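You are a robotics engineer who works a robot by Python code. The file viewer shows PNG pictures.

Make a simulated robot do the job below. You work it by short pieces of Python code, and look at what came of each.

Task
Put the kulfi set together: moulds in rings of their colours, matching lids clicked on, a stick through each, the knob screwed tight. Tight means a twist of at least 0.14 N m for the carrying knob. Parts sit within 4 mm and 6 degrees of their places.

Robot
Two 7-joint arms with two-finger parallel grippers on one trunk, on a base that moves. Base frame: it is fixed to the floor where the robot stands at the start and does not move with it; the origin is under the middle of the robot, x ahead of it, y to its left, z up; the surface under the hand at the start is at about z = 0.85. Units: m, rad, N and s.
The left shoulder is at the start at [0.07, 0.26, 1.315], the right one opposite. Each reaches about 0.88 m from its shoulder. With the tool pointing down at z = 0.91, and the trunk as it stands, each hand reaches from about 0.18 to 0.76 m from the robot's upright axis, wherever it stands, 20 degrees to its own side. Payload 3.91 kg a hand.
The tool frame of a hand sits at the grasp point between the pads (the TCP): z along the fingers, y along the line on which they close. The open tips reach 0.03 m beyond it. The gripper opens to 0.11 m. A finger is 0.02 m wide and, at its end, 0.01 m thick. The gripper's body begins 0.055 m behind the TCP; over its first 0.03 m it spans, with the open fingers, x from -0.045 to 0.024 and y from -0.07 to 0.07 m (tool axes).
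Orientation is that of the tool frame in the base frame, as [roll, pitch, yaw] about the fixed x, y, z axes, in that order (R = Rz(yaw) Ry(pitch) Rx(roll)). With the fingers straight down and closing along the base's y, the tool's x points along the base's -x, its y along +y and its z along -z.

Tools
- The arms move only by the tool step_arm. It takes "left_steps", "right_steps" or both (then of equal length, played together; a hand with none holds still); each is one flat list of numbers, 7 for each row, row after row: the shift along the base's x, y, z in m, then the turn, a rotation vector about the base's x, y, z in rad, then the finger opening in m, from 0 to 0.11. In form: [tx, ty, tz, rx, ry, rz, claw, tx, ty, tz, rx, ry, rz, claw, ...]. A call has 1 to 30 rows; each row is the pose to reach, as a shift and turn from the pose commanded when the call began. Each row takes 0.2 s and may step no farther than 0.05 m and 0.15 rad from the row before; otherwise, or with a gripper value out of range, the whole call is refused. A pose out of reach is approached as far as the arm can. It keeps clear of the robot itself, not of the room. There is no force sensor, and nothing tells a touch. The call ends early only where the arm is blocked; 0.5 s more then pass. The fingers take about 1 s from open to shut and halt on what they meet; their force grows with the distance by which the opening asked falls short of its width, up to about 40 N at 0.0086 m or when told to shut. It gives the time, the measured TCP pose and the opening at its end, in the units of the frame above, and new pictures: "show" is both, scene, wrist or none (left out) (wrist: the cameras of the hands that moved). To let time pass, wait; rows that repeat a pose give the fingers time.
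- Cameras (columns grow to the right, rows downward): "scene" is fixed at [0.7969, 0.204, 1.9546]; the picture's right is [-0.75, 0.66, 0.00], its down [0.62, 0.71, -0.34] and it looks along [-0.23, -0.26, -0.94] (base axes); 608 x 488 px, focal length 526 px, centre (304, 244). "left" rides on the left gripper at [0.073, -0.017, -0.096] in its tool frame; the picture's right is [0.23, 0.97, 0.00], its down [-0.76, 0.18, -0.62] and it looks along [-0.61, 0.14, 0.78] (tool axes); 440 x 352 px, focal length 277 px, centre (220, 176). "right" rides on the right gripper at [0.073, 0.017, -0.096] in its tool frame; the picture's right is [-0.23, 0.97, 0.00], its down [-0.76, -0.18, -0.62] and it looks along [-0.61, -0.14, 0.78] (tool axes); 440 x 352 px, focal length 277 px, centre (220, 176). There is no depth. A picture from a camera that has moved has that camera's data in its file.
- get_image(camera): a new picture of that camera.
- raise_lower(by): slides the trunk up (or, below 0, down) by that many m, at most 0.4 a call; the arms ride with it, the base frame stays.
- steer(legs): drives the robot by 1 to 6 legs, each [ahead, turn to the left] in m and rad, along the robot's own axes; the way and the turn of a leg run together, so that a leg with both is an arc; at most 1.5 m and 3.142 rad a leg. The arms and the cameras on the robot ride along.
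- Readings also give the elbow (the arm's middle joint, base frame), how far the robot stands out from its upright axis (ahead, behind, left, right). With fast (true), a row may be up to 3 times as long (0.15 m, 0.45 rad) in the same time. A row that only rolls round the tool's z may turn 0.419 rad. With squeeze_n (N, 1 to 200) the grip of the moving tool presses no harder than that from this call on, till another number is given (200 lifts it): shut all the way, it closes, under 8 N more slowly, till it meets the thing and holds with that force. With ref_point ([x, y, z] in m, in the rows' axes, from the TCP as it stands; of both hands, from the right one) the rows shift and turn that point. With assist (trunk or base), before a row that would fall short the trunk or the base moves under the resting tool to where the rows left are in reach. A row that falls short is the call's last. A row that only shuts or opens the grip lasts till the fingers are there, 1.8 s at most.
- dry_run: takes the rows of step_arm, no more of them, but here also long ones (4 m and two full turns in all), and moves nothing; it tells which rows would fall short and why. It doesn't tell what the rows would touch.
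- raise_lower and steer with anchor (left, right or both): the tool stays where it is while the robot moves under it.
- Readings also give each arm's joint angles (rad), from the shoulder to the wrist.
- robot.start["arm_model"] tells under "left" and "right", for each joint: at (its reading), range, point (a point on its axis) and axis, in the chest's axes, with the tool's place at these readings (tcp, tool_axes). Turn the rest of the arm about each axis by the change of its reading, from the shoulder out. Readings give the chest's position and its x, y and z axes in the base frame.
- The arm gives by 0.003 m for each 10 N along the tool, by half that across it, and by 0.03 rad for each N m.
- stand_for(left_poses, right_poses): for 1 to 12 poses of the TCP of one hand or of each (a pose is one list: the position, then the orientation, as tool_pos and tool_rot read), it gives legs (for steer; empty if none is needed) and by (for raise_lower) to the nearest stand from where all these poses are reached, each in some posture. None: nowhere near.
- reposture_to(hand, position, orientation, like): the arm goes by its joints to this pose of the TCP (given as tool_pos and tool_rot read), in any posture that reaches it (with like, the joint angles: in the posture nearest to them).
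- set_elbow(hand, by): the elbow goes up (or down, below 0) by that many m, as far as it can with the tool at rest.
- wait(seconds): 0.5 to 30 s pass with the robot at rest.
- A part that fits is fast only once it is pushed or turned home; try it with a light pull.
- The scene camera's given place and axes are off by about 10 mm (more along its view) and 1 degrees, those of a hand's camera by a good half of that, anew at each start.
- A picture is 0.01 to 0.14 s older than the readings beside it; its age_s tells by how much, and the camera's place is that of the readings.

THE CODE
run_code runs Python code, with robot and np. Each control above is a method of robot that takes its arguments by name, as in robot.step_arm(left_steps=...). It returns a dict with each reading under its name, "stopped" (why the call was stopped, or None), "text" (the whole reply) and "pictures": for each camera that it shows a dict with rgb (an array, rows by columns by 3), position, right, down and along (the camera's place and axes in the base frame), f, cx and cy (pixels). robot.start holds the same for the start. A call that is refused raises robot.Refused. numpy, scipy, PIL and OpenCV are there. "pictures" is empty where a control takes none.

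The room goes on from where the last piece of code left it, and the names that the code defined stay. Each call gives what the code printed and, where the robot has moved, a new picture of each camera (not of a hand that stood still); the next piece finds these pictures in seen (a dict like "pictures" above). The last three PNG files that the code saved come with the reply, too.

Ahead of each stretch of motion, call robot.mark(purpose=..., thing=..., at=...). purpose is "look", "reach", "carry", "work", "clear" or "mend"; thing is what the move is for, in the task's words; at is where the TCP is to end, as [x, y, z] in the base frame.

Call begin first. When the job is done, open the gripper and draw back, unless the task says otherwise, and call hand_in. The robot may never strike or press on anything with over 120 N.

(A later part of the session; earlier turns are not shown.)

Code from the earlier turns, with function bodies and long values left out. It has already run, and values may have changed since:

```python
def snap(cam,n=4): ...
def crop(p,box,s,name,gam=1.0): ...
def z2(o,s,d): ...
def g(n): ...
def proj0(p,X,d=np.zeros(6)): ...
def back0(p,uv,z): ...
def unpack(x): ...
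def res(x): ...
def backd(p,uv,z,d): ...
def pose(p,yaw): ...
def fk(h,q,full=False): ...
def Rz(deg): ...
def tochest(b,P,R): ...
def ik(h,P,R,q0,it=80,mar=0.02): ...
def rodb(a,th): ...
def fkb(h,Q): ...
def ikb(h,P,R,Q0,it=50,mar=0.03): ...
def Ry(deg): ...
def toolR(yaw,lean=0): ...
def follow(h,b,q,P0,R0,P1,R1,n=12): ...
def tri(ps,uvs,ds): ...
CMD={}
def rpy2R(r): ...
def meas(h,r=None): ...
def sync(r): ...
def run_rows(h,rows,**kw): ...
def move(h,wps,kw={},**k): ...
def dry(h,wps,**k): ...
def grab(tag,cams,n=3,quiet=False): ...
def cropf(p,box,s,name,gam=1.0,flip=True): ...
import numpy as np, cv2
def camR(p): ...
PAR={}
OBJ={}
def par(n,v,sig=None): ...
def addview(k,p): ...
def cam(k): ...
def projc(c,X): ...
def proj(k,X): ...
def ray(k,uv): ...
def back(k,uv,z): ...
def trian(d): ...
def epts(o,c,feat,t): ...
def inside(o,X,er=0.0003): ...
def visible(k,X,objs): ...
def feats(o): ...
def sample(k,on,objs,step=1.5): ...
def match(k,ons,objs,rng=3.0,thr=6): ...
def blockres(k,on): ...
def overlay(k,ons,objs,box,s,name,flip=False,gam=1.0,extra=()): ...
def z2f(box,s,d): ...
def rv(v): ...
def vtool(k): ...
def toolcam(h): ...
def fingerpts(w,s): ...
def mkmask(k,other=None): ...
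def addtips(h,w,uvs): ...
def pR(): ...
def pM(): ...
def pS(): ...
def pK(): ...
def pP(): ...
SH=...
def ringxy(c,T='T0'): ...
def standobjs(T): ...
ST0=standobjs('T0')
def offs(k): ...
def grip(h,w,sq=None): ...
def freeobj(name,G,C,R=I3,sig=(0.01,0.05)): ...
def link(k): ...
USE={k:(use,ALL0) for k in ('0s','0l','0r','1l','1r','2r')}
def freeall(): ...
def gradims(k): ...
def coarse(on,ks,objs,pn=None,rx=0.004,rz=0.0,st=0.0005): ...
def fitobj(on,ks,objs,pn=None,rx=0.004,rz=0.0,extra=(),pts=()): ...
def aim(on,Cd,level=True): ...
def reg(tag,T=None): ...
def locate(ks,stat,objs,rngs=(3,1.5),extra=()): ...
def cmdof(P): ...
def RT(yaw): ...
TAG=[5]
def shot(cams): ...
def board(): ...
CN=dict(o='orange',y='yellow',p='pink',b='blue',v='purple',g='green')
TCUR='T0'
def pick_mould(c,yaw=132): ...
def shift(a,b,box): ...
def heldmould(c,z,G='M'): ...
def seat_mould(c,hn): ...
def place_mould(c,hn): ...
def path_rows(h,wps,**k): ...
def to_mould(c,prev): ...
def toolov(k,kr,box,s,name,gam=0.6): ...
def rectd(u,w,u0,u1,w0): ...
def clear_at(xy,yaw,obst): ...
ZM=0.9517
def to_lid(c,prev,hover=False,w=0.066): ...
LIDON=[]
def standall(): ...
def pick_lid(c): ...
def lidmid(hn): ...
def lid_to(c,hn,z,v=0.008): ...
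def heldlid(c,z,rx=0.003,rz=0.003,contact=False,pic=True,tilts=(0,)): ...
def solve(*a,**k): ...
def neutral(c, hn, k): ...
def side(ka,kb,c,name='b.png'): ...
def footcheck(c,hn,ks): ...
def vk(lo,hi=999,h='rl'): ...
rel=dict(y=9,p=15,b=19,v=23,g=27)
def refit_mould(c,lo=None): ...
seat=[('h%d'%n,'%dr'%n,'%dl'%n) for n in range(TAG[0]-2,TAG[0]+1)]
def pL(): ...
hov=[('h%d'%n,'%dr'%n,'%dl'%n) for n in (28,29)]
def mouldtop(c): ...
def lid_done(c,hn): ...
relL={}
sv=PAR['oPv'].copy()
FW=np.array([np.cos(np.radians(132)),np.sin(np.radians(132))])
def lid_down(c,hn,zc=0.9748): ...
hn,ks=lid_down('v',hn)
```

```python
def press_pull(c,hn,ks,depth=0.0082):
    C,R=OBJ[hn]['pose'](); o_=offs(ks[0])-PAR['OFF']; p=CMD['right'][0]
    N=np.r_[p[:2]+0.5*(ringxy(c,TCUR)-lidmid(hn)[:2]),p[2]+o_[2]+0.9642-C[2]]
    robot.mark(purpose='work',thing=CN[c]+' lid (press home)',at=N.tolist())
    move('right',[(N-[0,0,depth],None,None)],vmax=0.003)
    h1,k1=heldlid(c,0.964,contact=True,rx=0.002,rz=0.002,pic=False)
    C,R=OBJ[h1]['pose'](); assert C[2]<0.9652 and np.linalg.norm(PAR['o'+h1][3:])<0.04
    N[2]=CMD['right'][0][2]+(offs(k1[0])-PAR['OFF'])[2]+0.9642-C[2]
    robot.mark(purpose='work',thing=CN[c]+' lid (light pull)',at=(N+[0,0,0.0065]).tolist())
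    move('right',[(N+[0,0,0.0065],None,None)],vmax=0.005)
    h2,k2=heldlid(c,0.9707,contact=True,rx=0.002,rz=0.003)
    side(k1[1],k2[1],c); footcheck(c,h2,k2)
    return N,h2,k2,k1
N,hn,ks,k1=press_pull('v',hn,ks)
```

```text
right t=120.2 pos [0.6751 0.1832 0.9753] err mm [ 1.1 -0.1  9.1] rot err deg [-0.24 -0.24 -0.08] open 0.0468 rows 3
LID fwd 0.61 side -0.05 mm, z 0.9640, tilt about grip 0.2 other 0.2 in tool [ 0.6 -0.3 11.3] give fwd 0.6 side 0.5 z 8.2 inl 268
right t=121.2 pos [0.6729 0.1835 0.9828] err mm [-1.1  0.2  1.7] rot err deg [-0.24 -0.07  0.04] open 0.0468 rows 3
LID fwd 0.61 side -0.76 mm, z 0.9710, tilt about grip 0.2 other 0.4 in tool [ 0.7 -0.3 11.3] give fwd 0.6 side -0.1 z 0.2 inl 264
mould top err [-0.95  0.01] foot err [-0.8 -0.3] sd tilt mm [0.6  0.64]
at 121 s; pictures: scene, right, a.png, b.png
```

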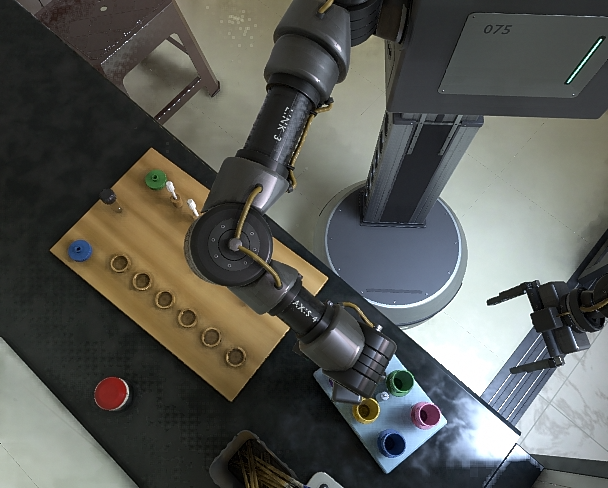

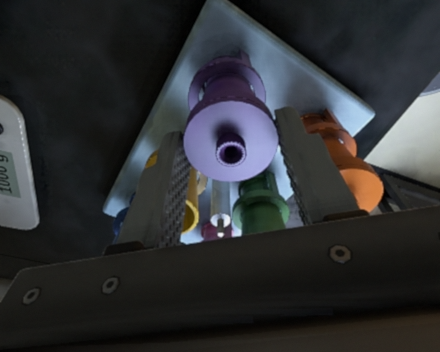

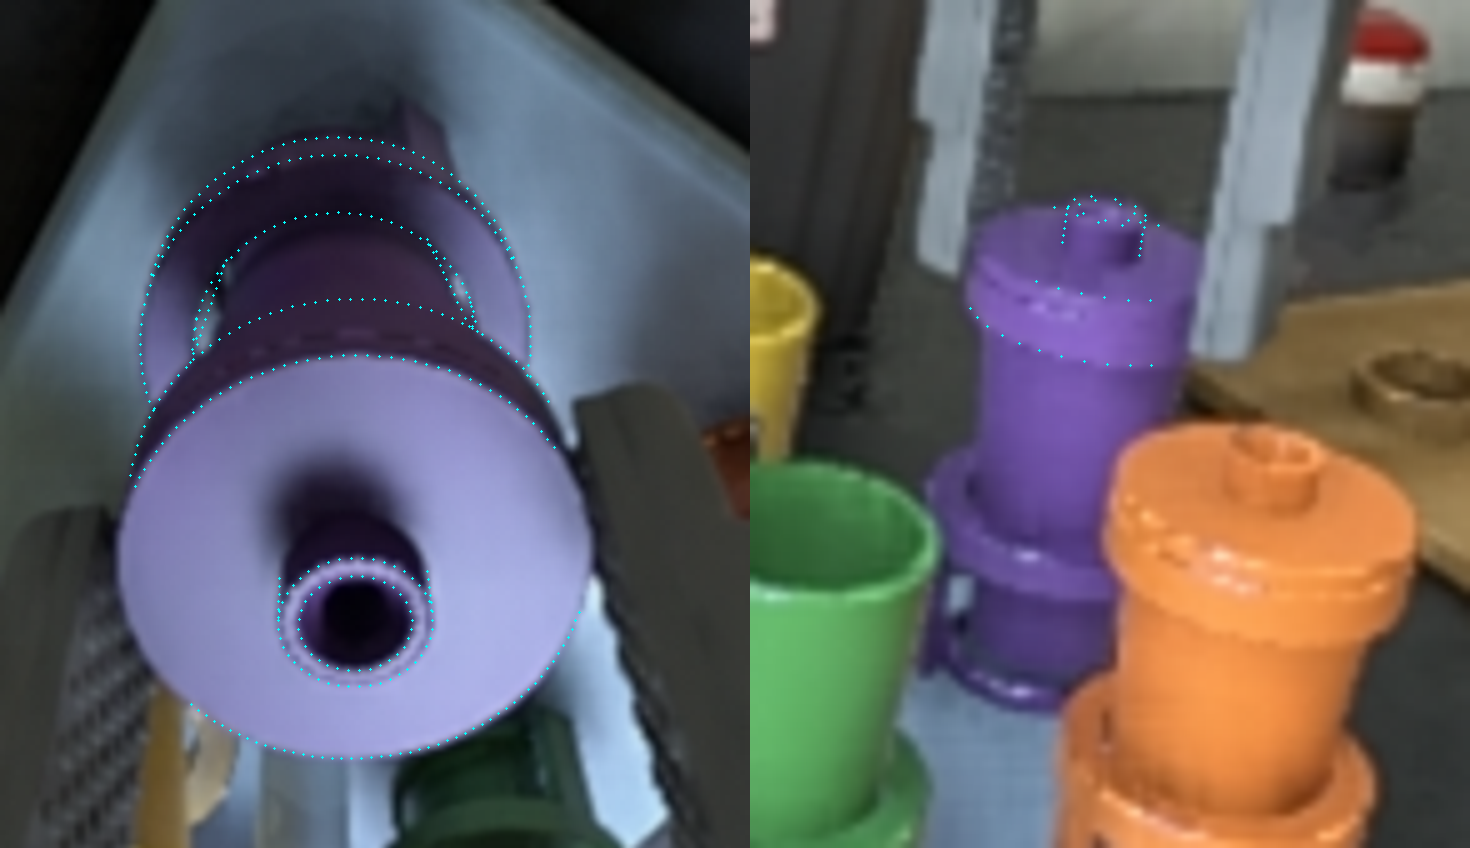

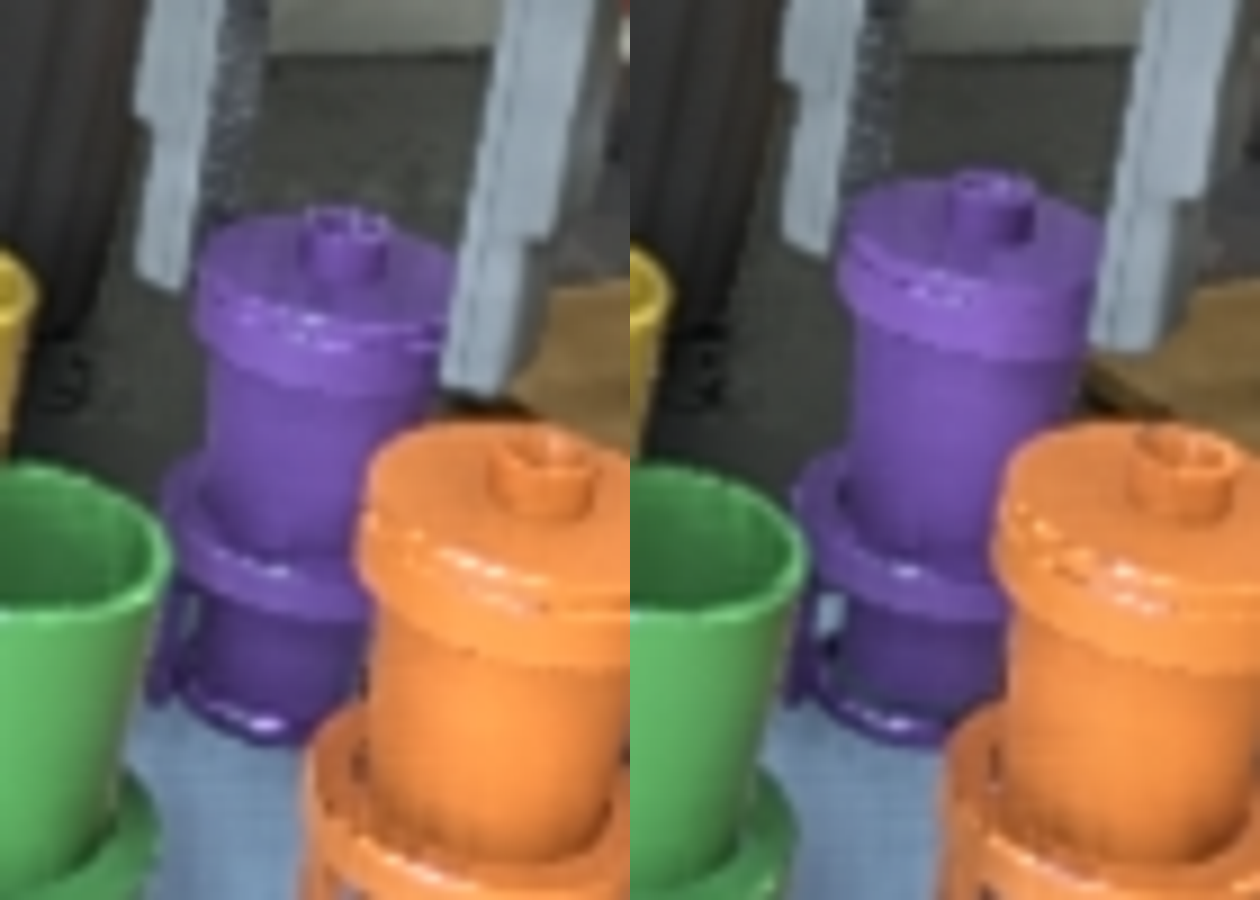

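```python
def set_back(c,N,hn):
    mn='m'+hn; C,R=OBJ[mn]['pose'](); e=0.5*((C-R[:,2]*0.079)[:2]+lidmid(hn)[:2])-ringxy(c,TCUR); dxy=-0.7*e if np.linalg.norm(e)>0.0004 else np.zeros(2)
    robot.mark(purpose='carry',thing=CN[c]+' mould with lid',at=N.tolist()); p=CMD['right'][0]
    move('right',[(p+np.r_[dxy,-0.0012],None,None,0.0015),(N+np.r_[dxy,-0.0007],None,None,0.003)],blend=0.0004)
    hn,ks=heldlid(c,0.9645,contact=True,rx=0.002,rz=0.005,pic='c.png')
    assert PAR['o'+hn][2]<0.9655
    lid_done(c,hn)
set_back('v',N,hn)
ks=to_lid('y','purple lid',w=0.06)
```

```text
right t=122.2 pos [0.6751 0.1832 0.9768] err mm [ 0.4 -0.2  2.9] rot err deg [-0.08 -0.08  0.04] open 0.0468 rows 3
LID fwd -0.73 side 0.39 mm, z 0.9642, tilt about grip 0.4 other 0.3 in tool [ 0.7 -0.3 11.1] give fwd -0.4 side 0.5 z 0.5 inl 268
right t=122.8 pos [0.675  0.1816 0.9746] err mm [ 0.3 -1.8  0.7] rot err deg [-0.24 -0.07  0.04] open 0.0598 rows 1
right t=127.1 pos [ 0.735  -0.1903  0.927 ] err mm [-0.8 -0.3  1.4] rot err deg [0.11 0.02 0.11] open 0.0598 rows 19
lid y [ 0.7358 -0.1902] moved [-0.528   0.1474] offs [ 0.0006  0.0005  0.0002  0.0032  0.0003 -0.0001]
at 127 s; pictures: scene, right, c.png, a.png, b.png
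```

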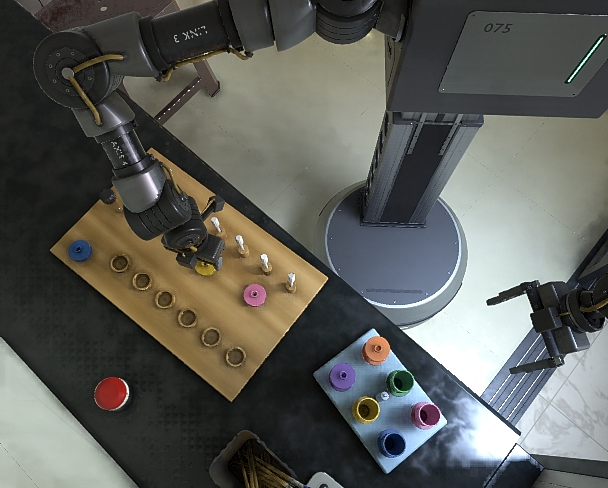

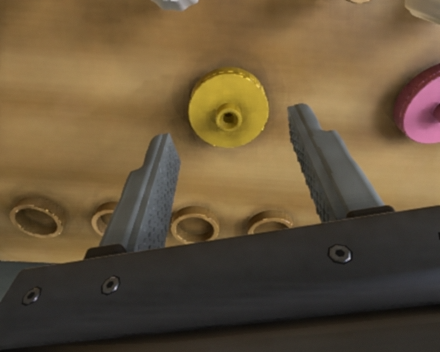

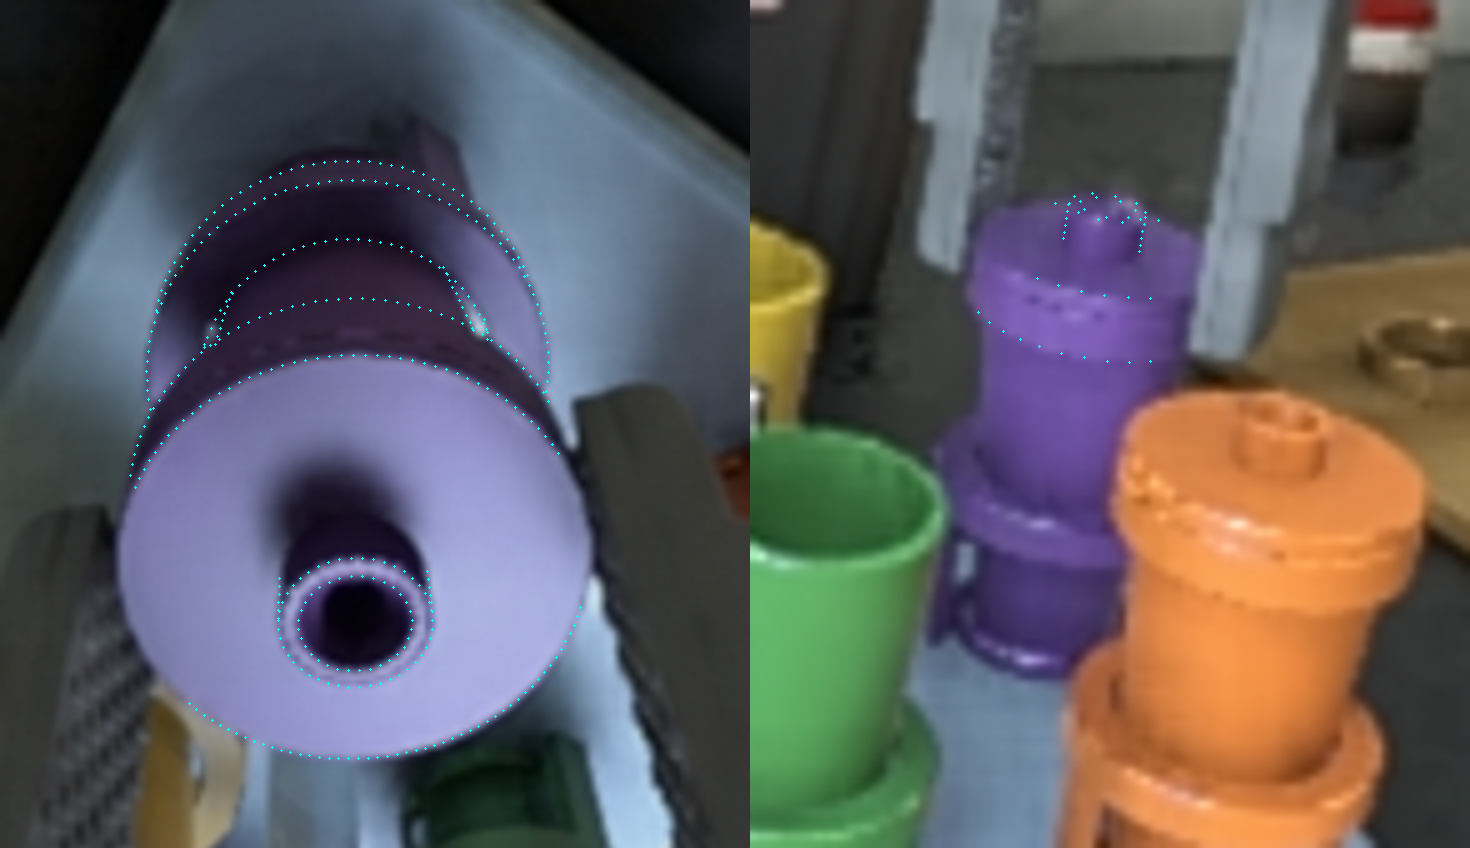

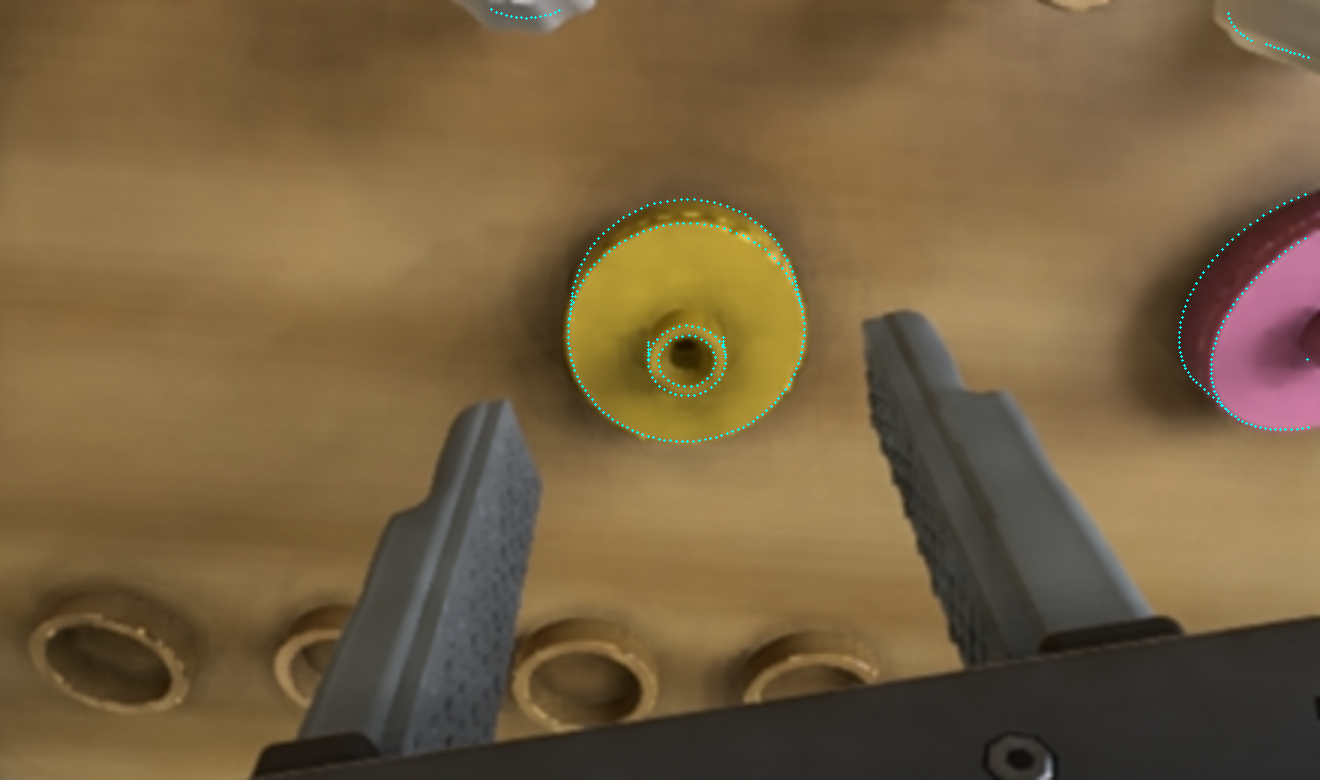

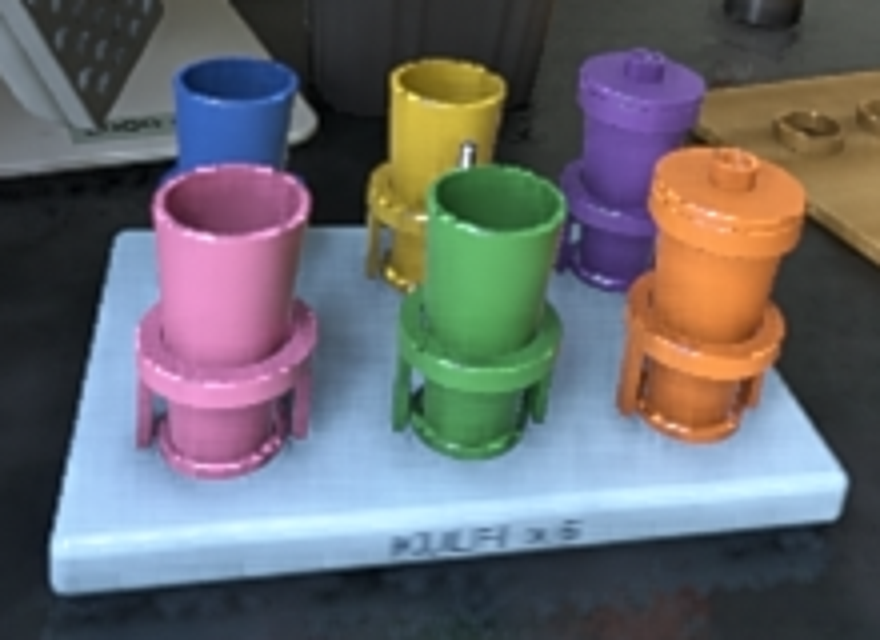

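```python
def set_back(c,N,hn):
    mn='m'+hn; C,R=OBJ[mn]['pose'](); e=0.5*((C-R[:,2]*0.079)[:2]+lidmid(hn)[:2])-ringxy(c,TCUR); dxy=-0.4*e if np.linalg.norm(e)>0.0005 else np.zeros(2)
    robot.mark(purpose='carry',thing=CN[c]+' mould with lid',at=N.tolist()); p=CMD['right'][0]
    move('right',[(p+np.r_[dxy,-0.0012],None,None,0.0015),(N+np.r_[dxy,-0.0007],None,None,0.003)],blend=0.0004)
    hn,ks=heldlid(c,0.9645,contact=True,rx=0.002,rz=0.005,pic=False)
    assert PAR['o'+hn][2]<0.9655
    lid_done(c,hn)
def lid_cycle(c):
    refit_mould(c)
    hn,ks=pick_lid(c)
    assert np.linalg.norm(lidmid(hn)[:2]-mouldtop(c))<0.003 and np.linalg.norm(PAR['o'+hn][3:])<0.03
    return lid_down(c,hn)
hn,ks=lid_cycle('y')
```

```text
Traceback (most recent call last):
  File "code54", line 14, in <module>
    hn,ks=lid_cycle('y')
          ~~~~~~~~~^^^^^
  File "code54", line 10, in lid_cycle
    refit_mould(c)
    ~~~~~~~~~~~^^^
  File "code48", line 12, in refit_mould
    ob=list(dict.fromkeys(USE[k][1]+['P'+c])); match(k,['P'+c],ob,rng=rng)
                          ~~~^^^
KeyError: '42l'
at 127 s; pictures: none, as the robot has not moved
```

```python
def refit_mould(c,lo=None):
    lo=lo or rel[c]; ok=lambda k:k in USE and ST0[0] in USE[k][0]
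    kk=[k for k in vk(lo,h='r') if ok(k)]+[k for k in vk(lo,h='l') if ok(k)][-3:]
    for rng in (1.5,):
        for k in kk:
            ob=list(dict.fromkeys(USE[k][1]+['P'+c])); match(k,['P'+c],ob,rng=rng)
        sd_=solve(['oP'+c],keys=[(k,'P'+c) for k in kk],pts=[],it=3)
    print('mould',c,np.round((PAR['oP'+c]-np.r_[ringxy(c),ZM,0,0])*1e3,2),np.round(sd_['oP'+c]*1e3,2),len(kk))
hn,ks=lid_cycle('y')
```

```text
mould y [ 0.35  0.21 -0.03  4.43 -2.56] [0.02 0.02 0.03 1.02 0.92] 30
right t=128.1 pos [ 0.7349 -0.1911  0.892 ] err mm [-0.3 -0.8  1.1] rot err deg [0.11 0.02 0.11] open 0.0564 rows 3
right t=129.1 pos [ 0.7357 -0.192   0.8939] err mm [ 0.5 -1.7  3. ] rot err deg [0.11 0.02 0.11] open 0.0460 rows 1
right t=133.5 pos [0.6791 0.2578 0.9949] err mm [-0.7 -0.5  1.3] rot err deg [ 0.08 -0.18 -0.19] open 0.0460 rows 19
LID fwd 0.68 side -0.33 mm, z 0.9826, tilt about grip 0.3 other 0.1 in tool [ 0.5 -0.3 12.1] give fwd 1.1 side -0.6 z 0.2 inl 266
right t=134.1 pos [0.6809 0.2585 0.9874] err mm [-0.1  0.4  1.6] rot err deg [-0.08 -0.17 -0.19] open 0.0460 rows 2
LID fwd -0.63 side 1.69 mm, z 0.9750, tilt about grip 0.6 other 0.2 in tool [ 0.6 -0.3 11.8] give fwd 0.7 side 0.7 z 0.1 inl 243
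left over [-1.2642 -0.5227]
Traceback (most recent call last):
  File "code55", line 10, in <module>
    hn,ks=lid_cycle('y')
          ~~~~~~~~~^^^^^
  File "code54", line 13, in lid_cycle
    return lid_down(c,hn)
  File "code51", line 8, in lid_down
    dxy=mouldtop(c)-0.0001*FW-lidmid(hn)[:2]; print('left over',dxy*1e3); assert np.linalg.norm(dxy)<0.0012
                                                                                 ^^^^^^^^^^^^^^^^^^^^^^^^^^
AssertionError
at 134 s; pictures: scene, right, a.png
```

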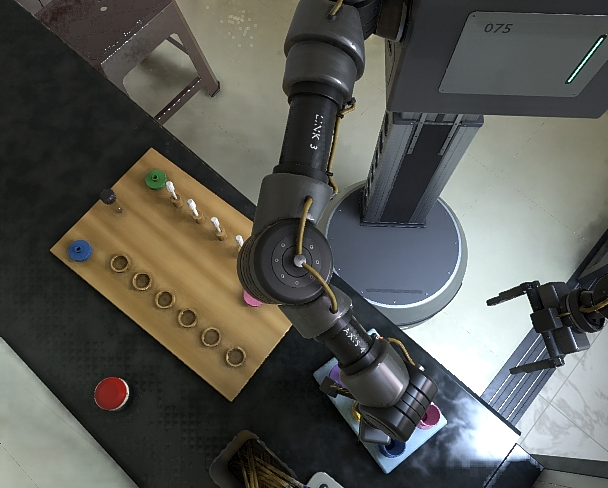

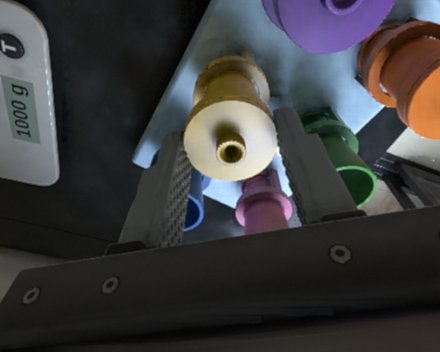

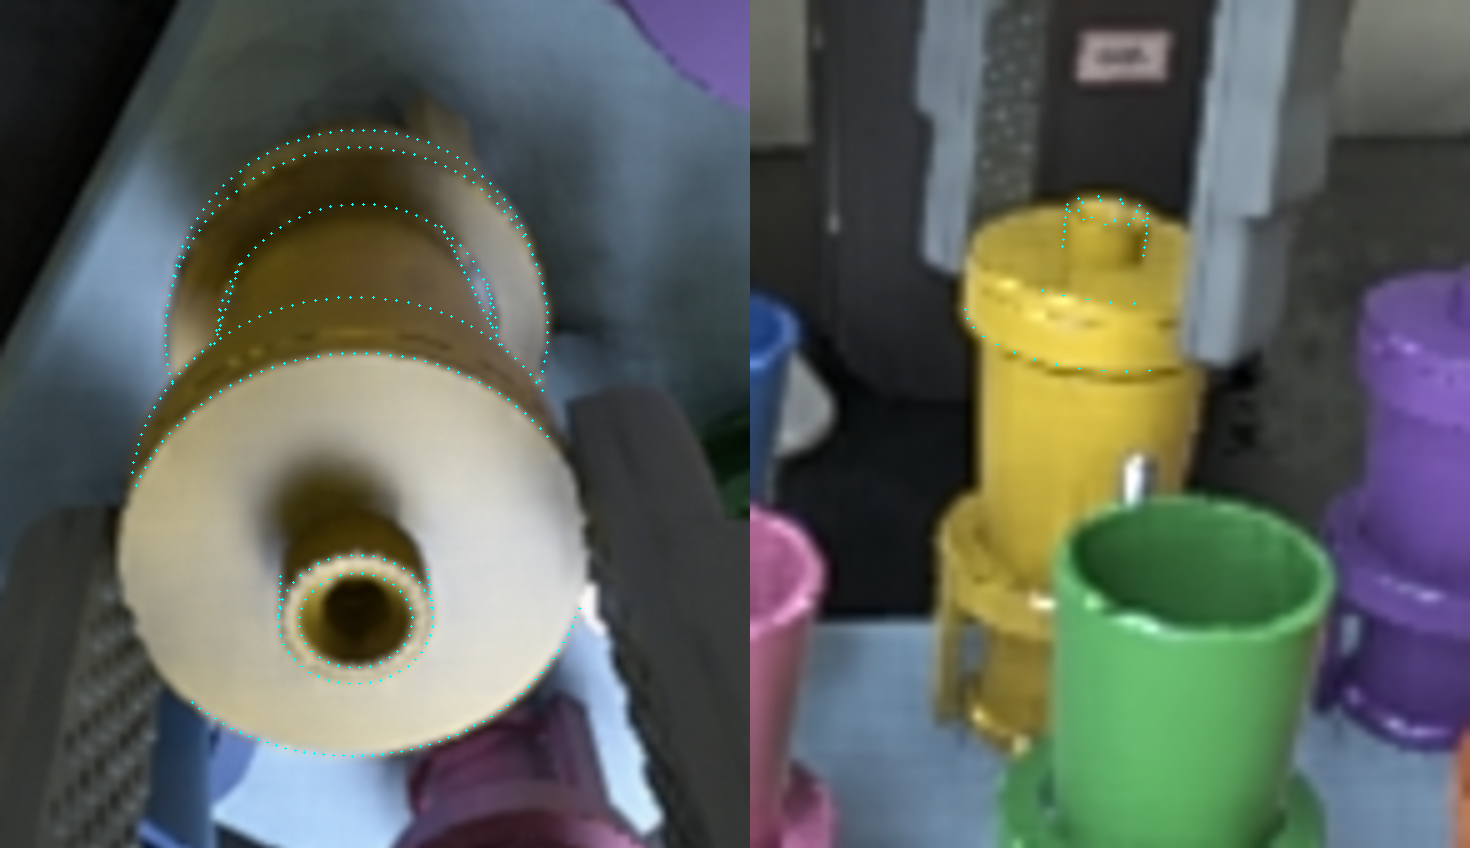

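```python
def lastheld(): return 'h%d'%TAG[0],['%dr'%TAG[0],'%dl'%TAG[0]]
def lid_on(c,hn):
    for it in range(2):
        dxy=mouldtop(c)-0.0001*FW-lidmid(hn)[:2]; print('left over',dxy*1e3); assert np.linalg.norm(dxy)<0.002
        C,R=OBJ[hn]['pose'](); p=CMD['right'][0]
        if np.linalg.norm(dxy)<0.0007 or C[2]<0.9738: break
        robot.mark(purpose='carry',thing=CN[c]+' lid',at=[*ringxy(c,TCUR),0.975])
        move('right',[(p+np.r_[dxy*0.85,0.9736-C[2]],None,None,0.0012)])
        hn,ks=heldlid(c,0.9736,rx=0.002,rz=0.002)
    assert np.linalg.norm(dxy)<0.0009
    if np.linalg.norm(dxy)<0.0002: dxy*=0
    robot.mark(purpose='work',thing=CN[c]+' lid (press on)',at=(p+np.r_[dxy,0.9642-C[2]]).tolist())
    move('right',[(p+np.r_[dxy*0.8,-0.0008],None,None,0.0015),(p+np.r_[dxy*0.8,0.9640-C[2]],None,None,0.004)],blend=0.0004)
    return heldlid(c,0.965,rx=0.002,rz=0.003,contact=True,tilts=(0,-6,6),pic='b.png')
AX=np.array([np.cos(np.radians(42)),np.sin(np.radians(42))]); SETTLE=0.0002*FW+0.0005*AX
def lid_down(c,hn,zc=0.9750):
    robot.mark(purpose='carry',thing=CN[c]+' lid',at=[*ringxy(c,TCUR),0.975])
    o_=(offs(hn[1:]+'r')-PAR['OFF'])[:2]
    C,R=OBJ[hn]['pose'](); dxy=mouldtop(c)-0.0001*FW-(lidmid(hn)[:2]+0.7*(SETTLE-o_)); p=CMD['right'][0]
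    move('right',[(p+np.r_[dxy,0.3*(zc-C[2])],None,None),(p+np.r_[dxy,zc-C[2]],None,None)],vmax=0.005,blend=0.001)
    hn,ks=heldlid(c,zc,rx=0.002,rz=0.002)
    return lid_on(c,hn)
hn,ks=lastheld(); hn,ks=lid_on('y',hn)
```

```text
left over [-1.2642 -0.5227]
right t=134.8 pos [0.6798 0.2571 0.9851] err mm [-0.1 -0.6  0.7] rot err deg [-0.04 -0.21 -0.19] open 0.0460 rows 2
LID fwd -0.57 side 0.13 mm, z 0.9733, tilt about grip 0.5 other 0.1 in tool [ 0.5 -0.3 11.9] give fwd 0.3 side 0.2 z -0.1 inl 253
left over [-0.0674  0.47  ]
right t=135.9 pos [0.6796 0.2572 0.9769] err mm [-0.2 -0.8  1.8] rot err deg [-0.04 -0.21 -0.19] open 0.0460 rows 3
LID fwd -0.37 side 0.06 mm, z 0.9652, tilt about grip 0.6 other -0.1 in tool [ 0.5 -0.3 12.1] give fwd 0.1 side -0.2 z 1.3 inl 247
at 136 s; pictures: scene, right, a.png, b.png
```

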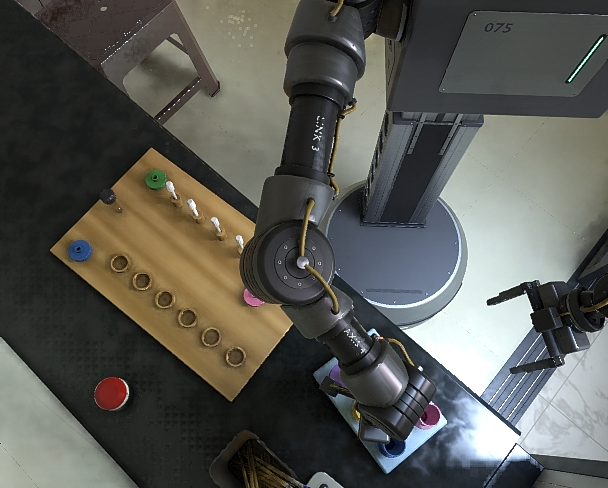

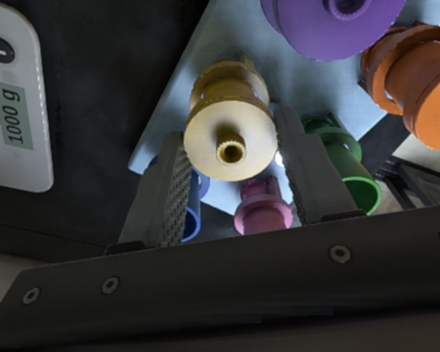

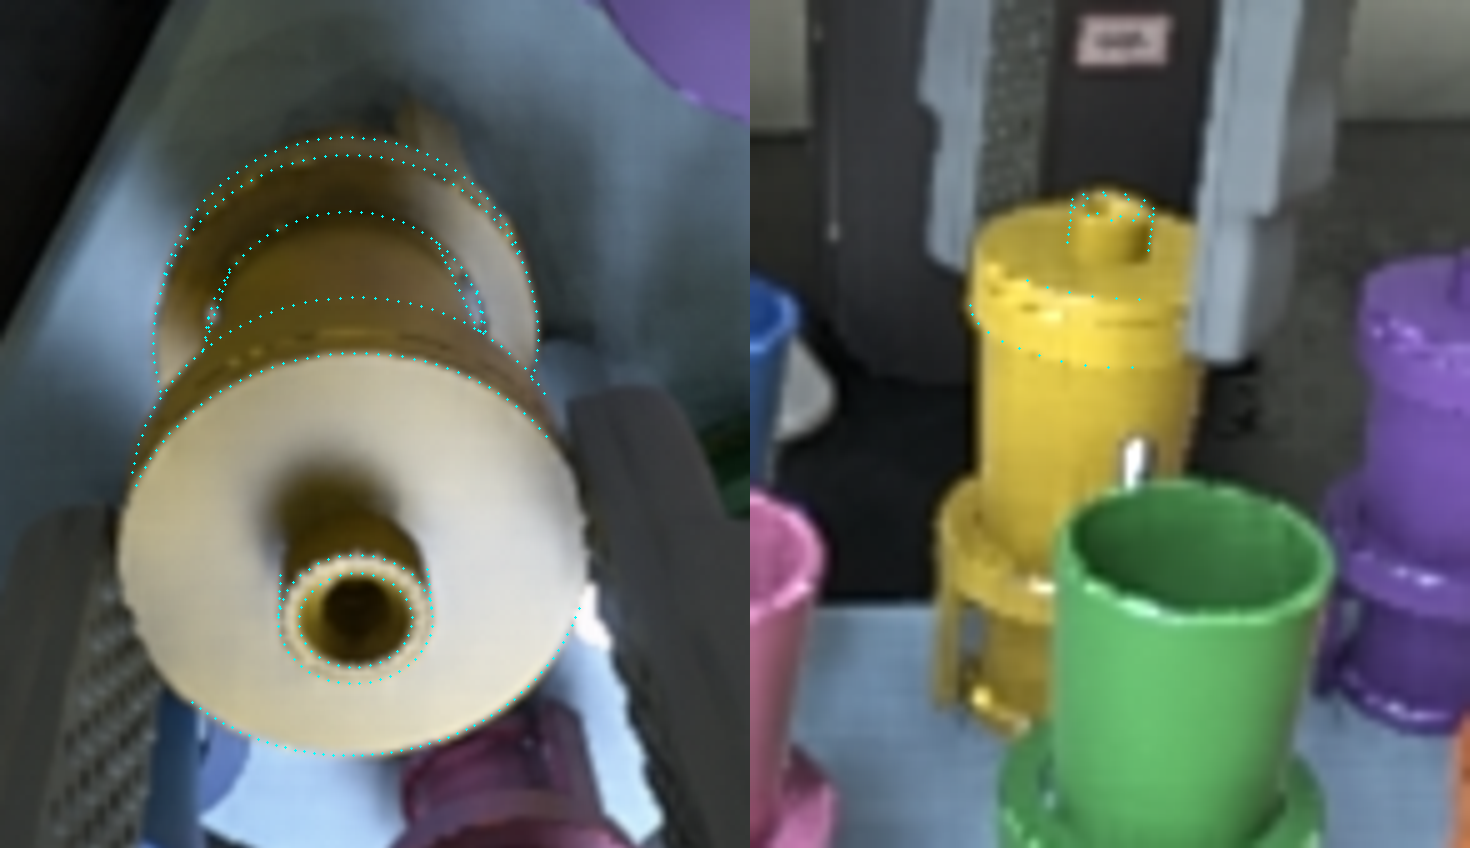

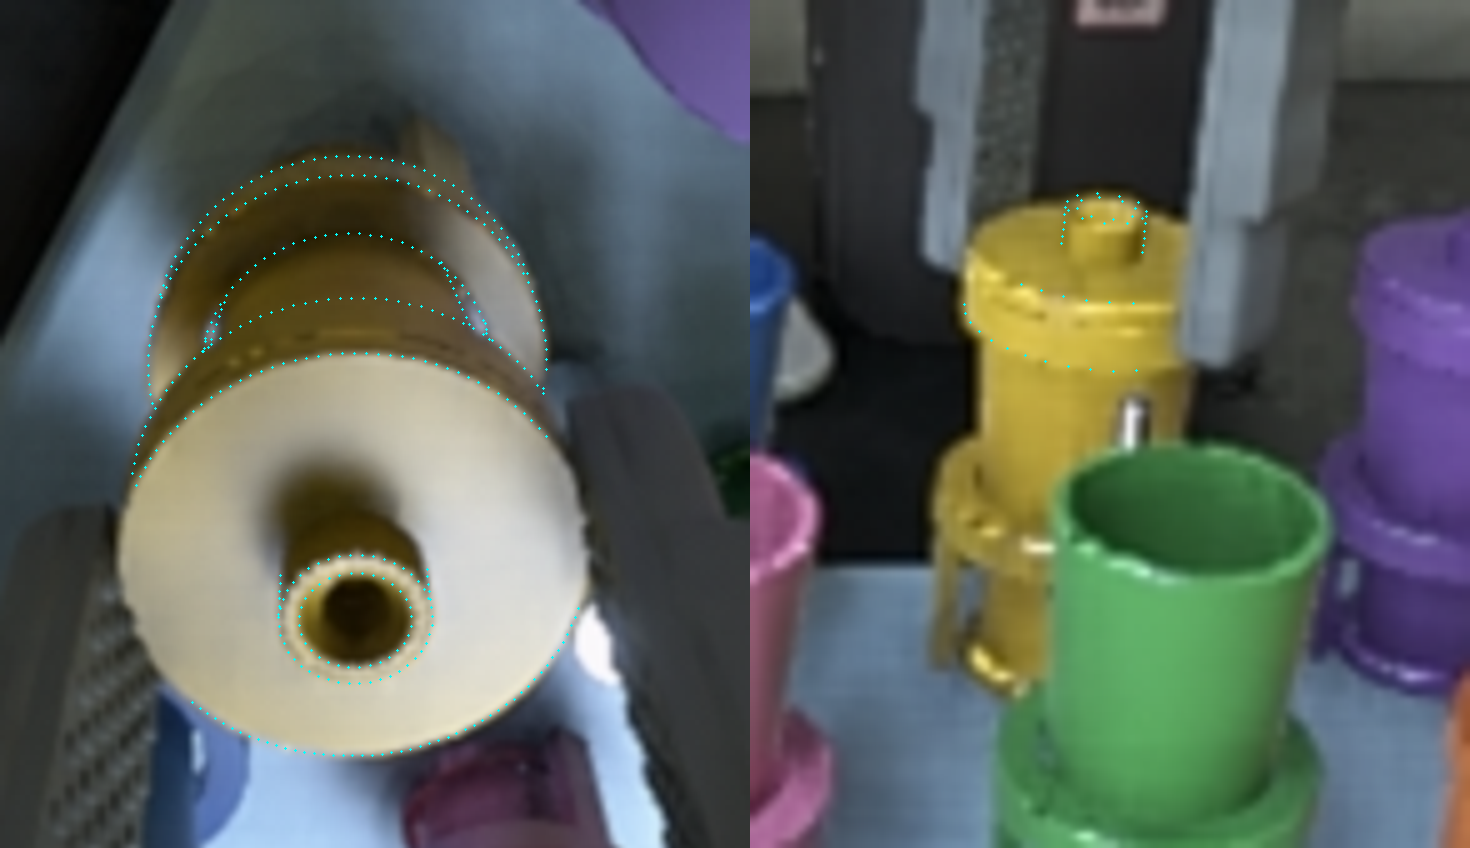

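```python
N,hn,ks,k1=press_pull('y',hn,ks)
```

```text
right t=136.7 pos [0.6795 0.258  0.9774] err mm [-0.2 -0.1 10.2] rot err deg [-0.08 -0.25 -0.19] open 0.0460 rows 3
LID fwd -0.04 side -0.02 mm, z 0.9640, tilt about grip 0.4 other -0.1 in tool [ 0.6 -0.3 11.9] give fwd 0.4 side -0.2 z 7.9 inl 246
right t=137.7 pos [0.6791 0.2591 0.9835] err mm [-0.6  1.   1.8] rot err deg [-0.04 -0.21 -0.19] open 0.0460 rows 3
LID fwd 0.58 side 0.43 mm, z 0.9709, tilt about grip 0.5 other -0.0 in tool [ 0.5 -0.3 12. ] give fwd 0.9 side 0.3 z 0.2 inl 247
mould top err [-0.03  0.91] foot err [0.17 0.88] sd tilt mm [0.58 0.62]
at 138 s; pictures: scene, right, a.png, b.png
```

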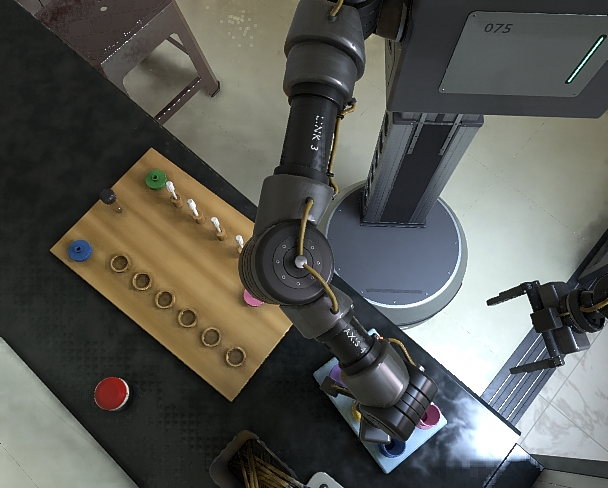

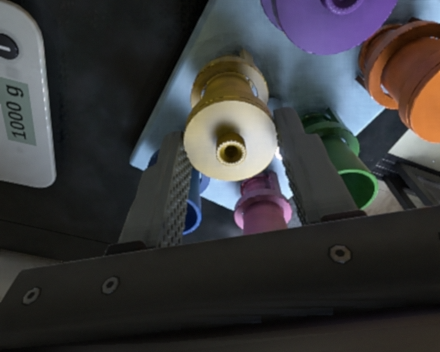

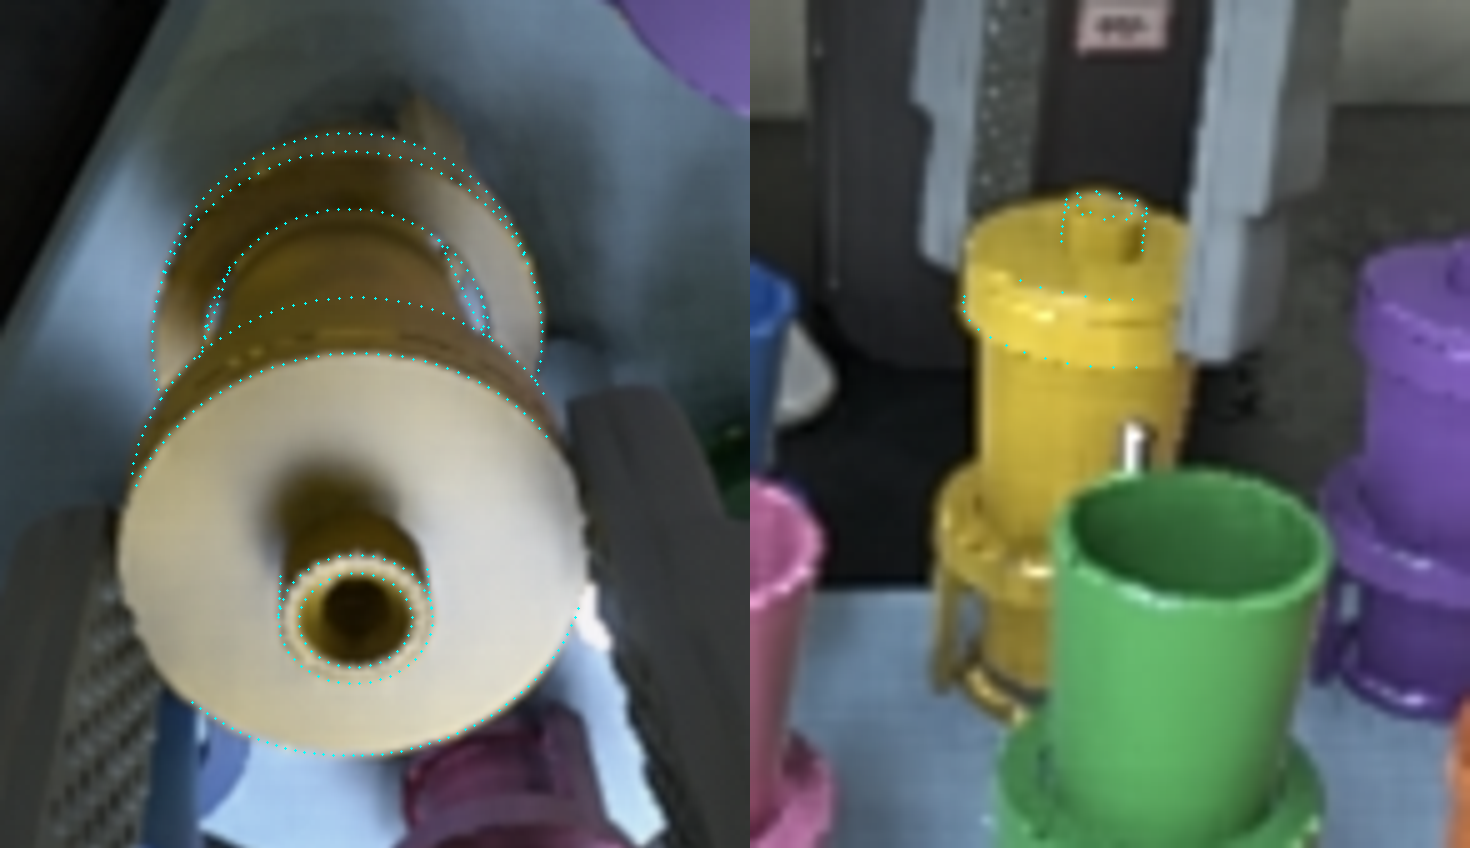

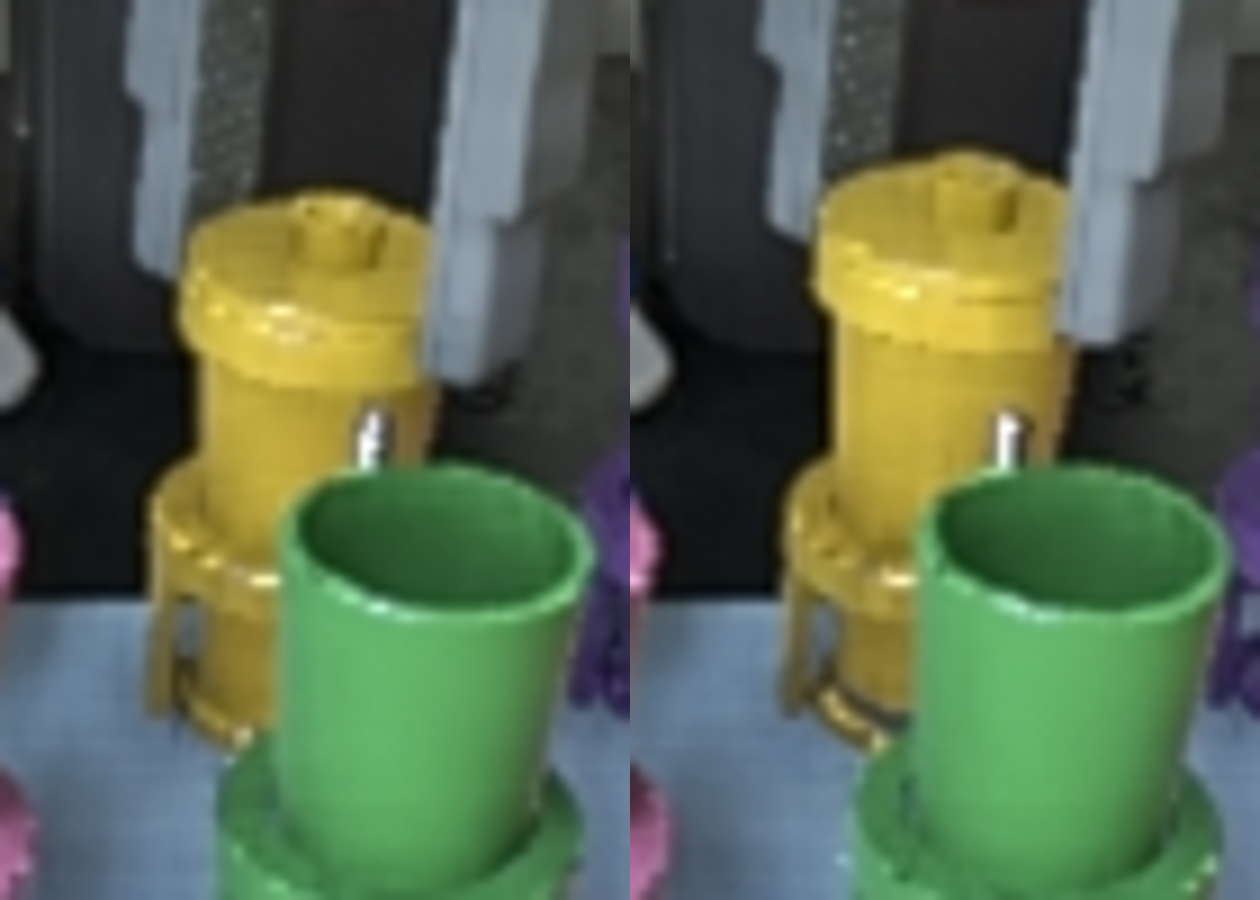

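```python
set_back('y',N,hn)
ks=to_lid('b','yellow lid',w=0.06)
```

```text
right t=138.5 pos [0.6793 0.2572 0.9768] err mm [-0.4 -0.6  2.3] rot err deg [-0.08 -0.17 -0.19] open 0.0460 rows 3
LID fwd -0.41 side 0.35 mm, z 0.9644, tilt about grip 0.6 other 0.0 in tool [ 0.5 -0.3 12. ] give fwd 0.2 side 0.5 z 1.0 inl 249
right t=139.0 pos [0.6798 0.2573 0.975 ] err mm [ 0.1 -0.5  0.5] rot err deg [-0.04 -0.21  0.21] open 0.0596 rows 1
right t=143.8 pos [ 0.928  -0.397   0.9269] err mm [ 0.5 -1.2  1.3] rot err deg [ 0.07  0.02 -0.02] open 0.0596 rows 21
lid b [ 0.927  -0.3965] moved [-1.0335 -0.3904] offs [ 0.0008 -0.0004  0.0001  0.0005  0.0012 -0.0003]
at 144 s; pictures: scene, right, a.png, b.png
```

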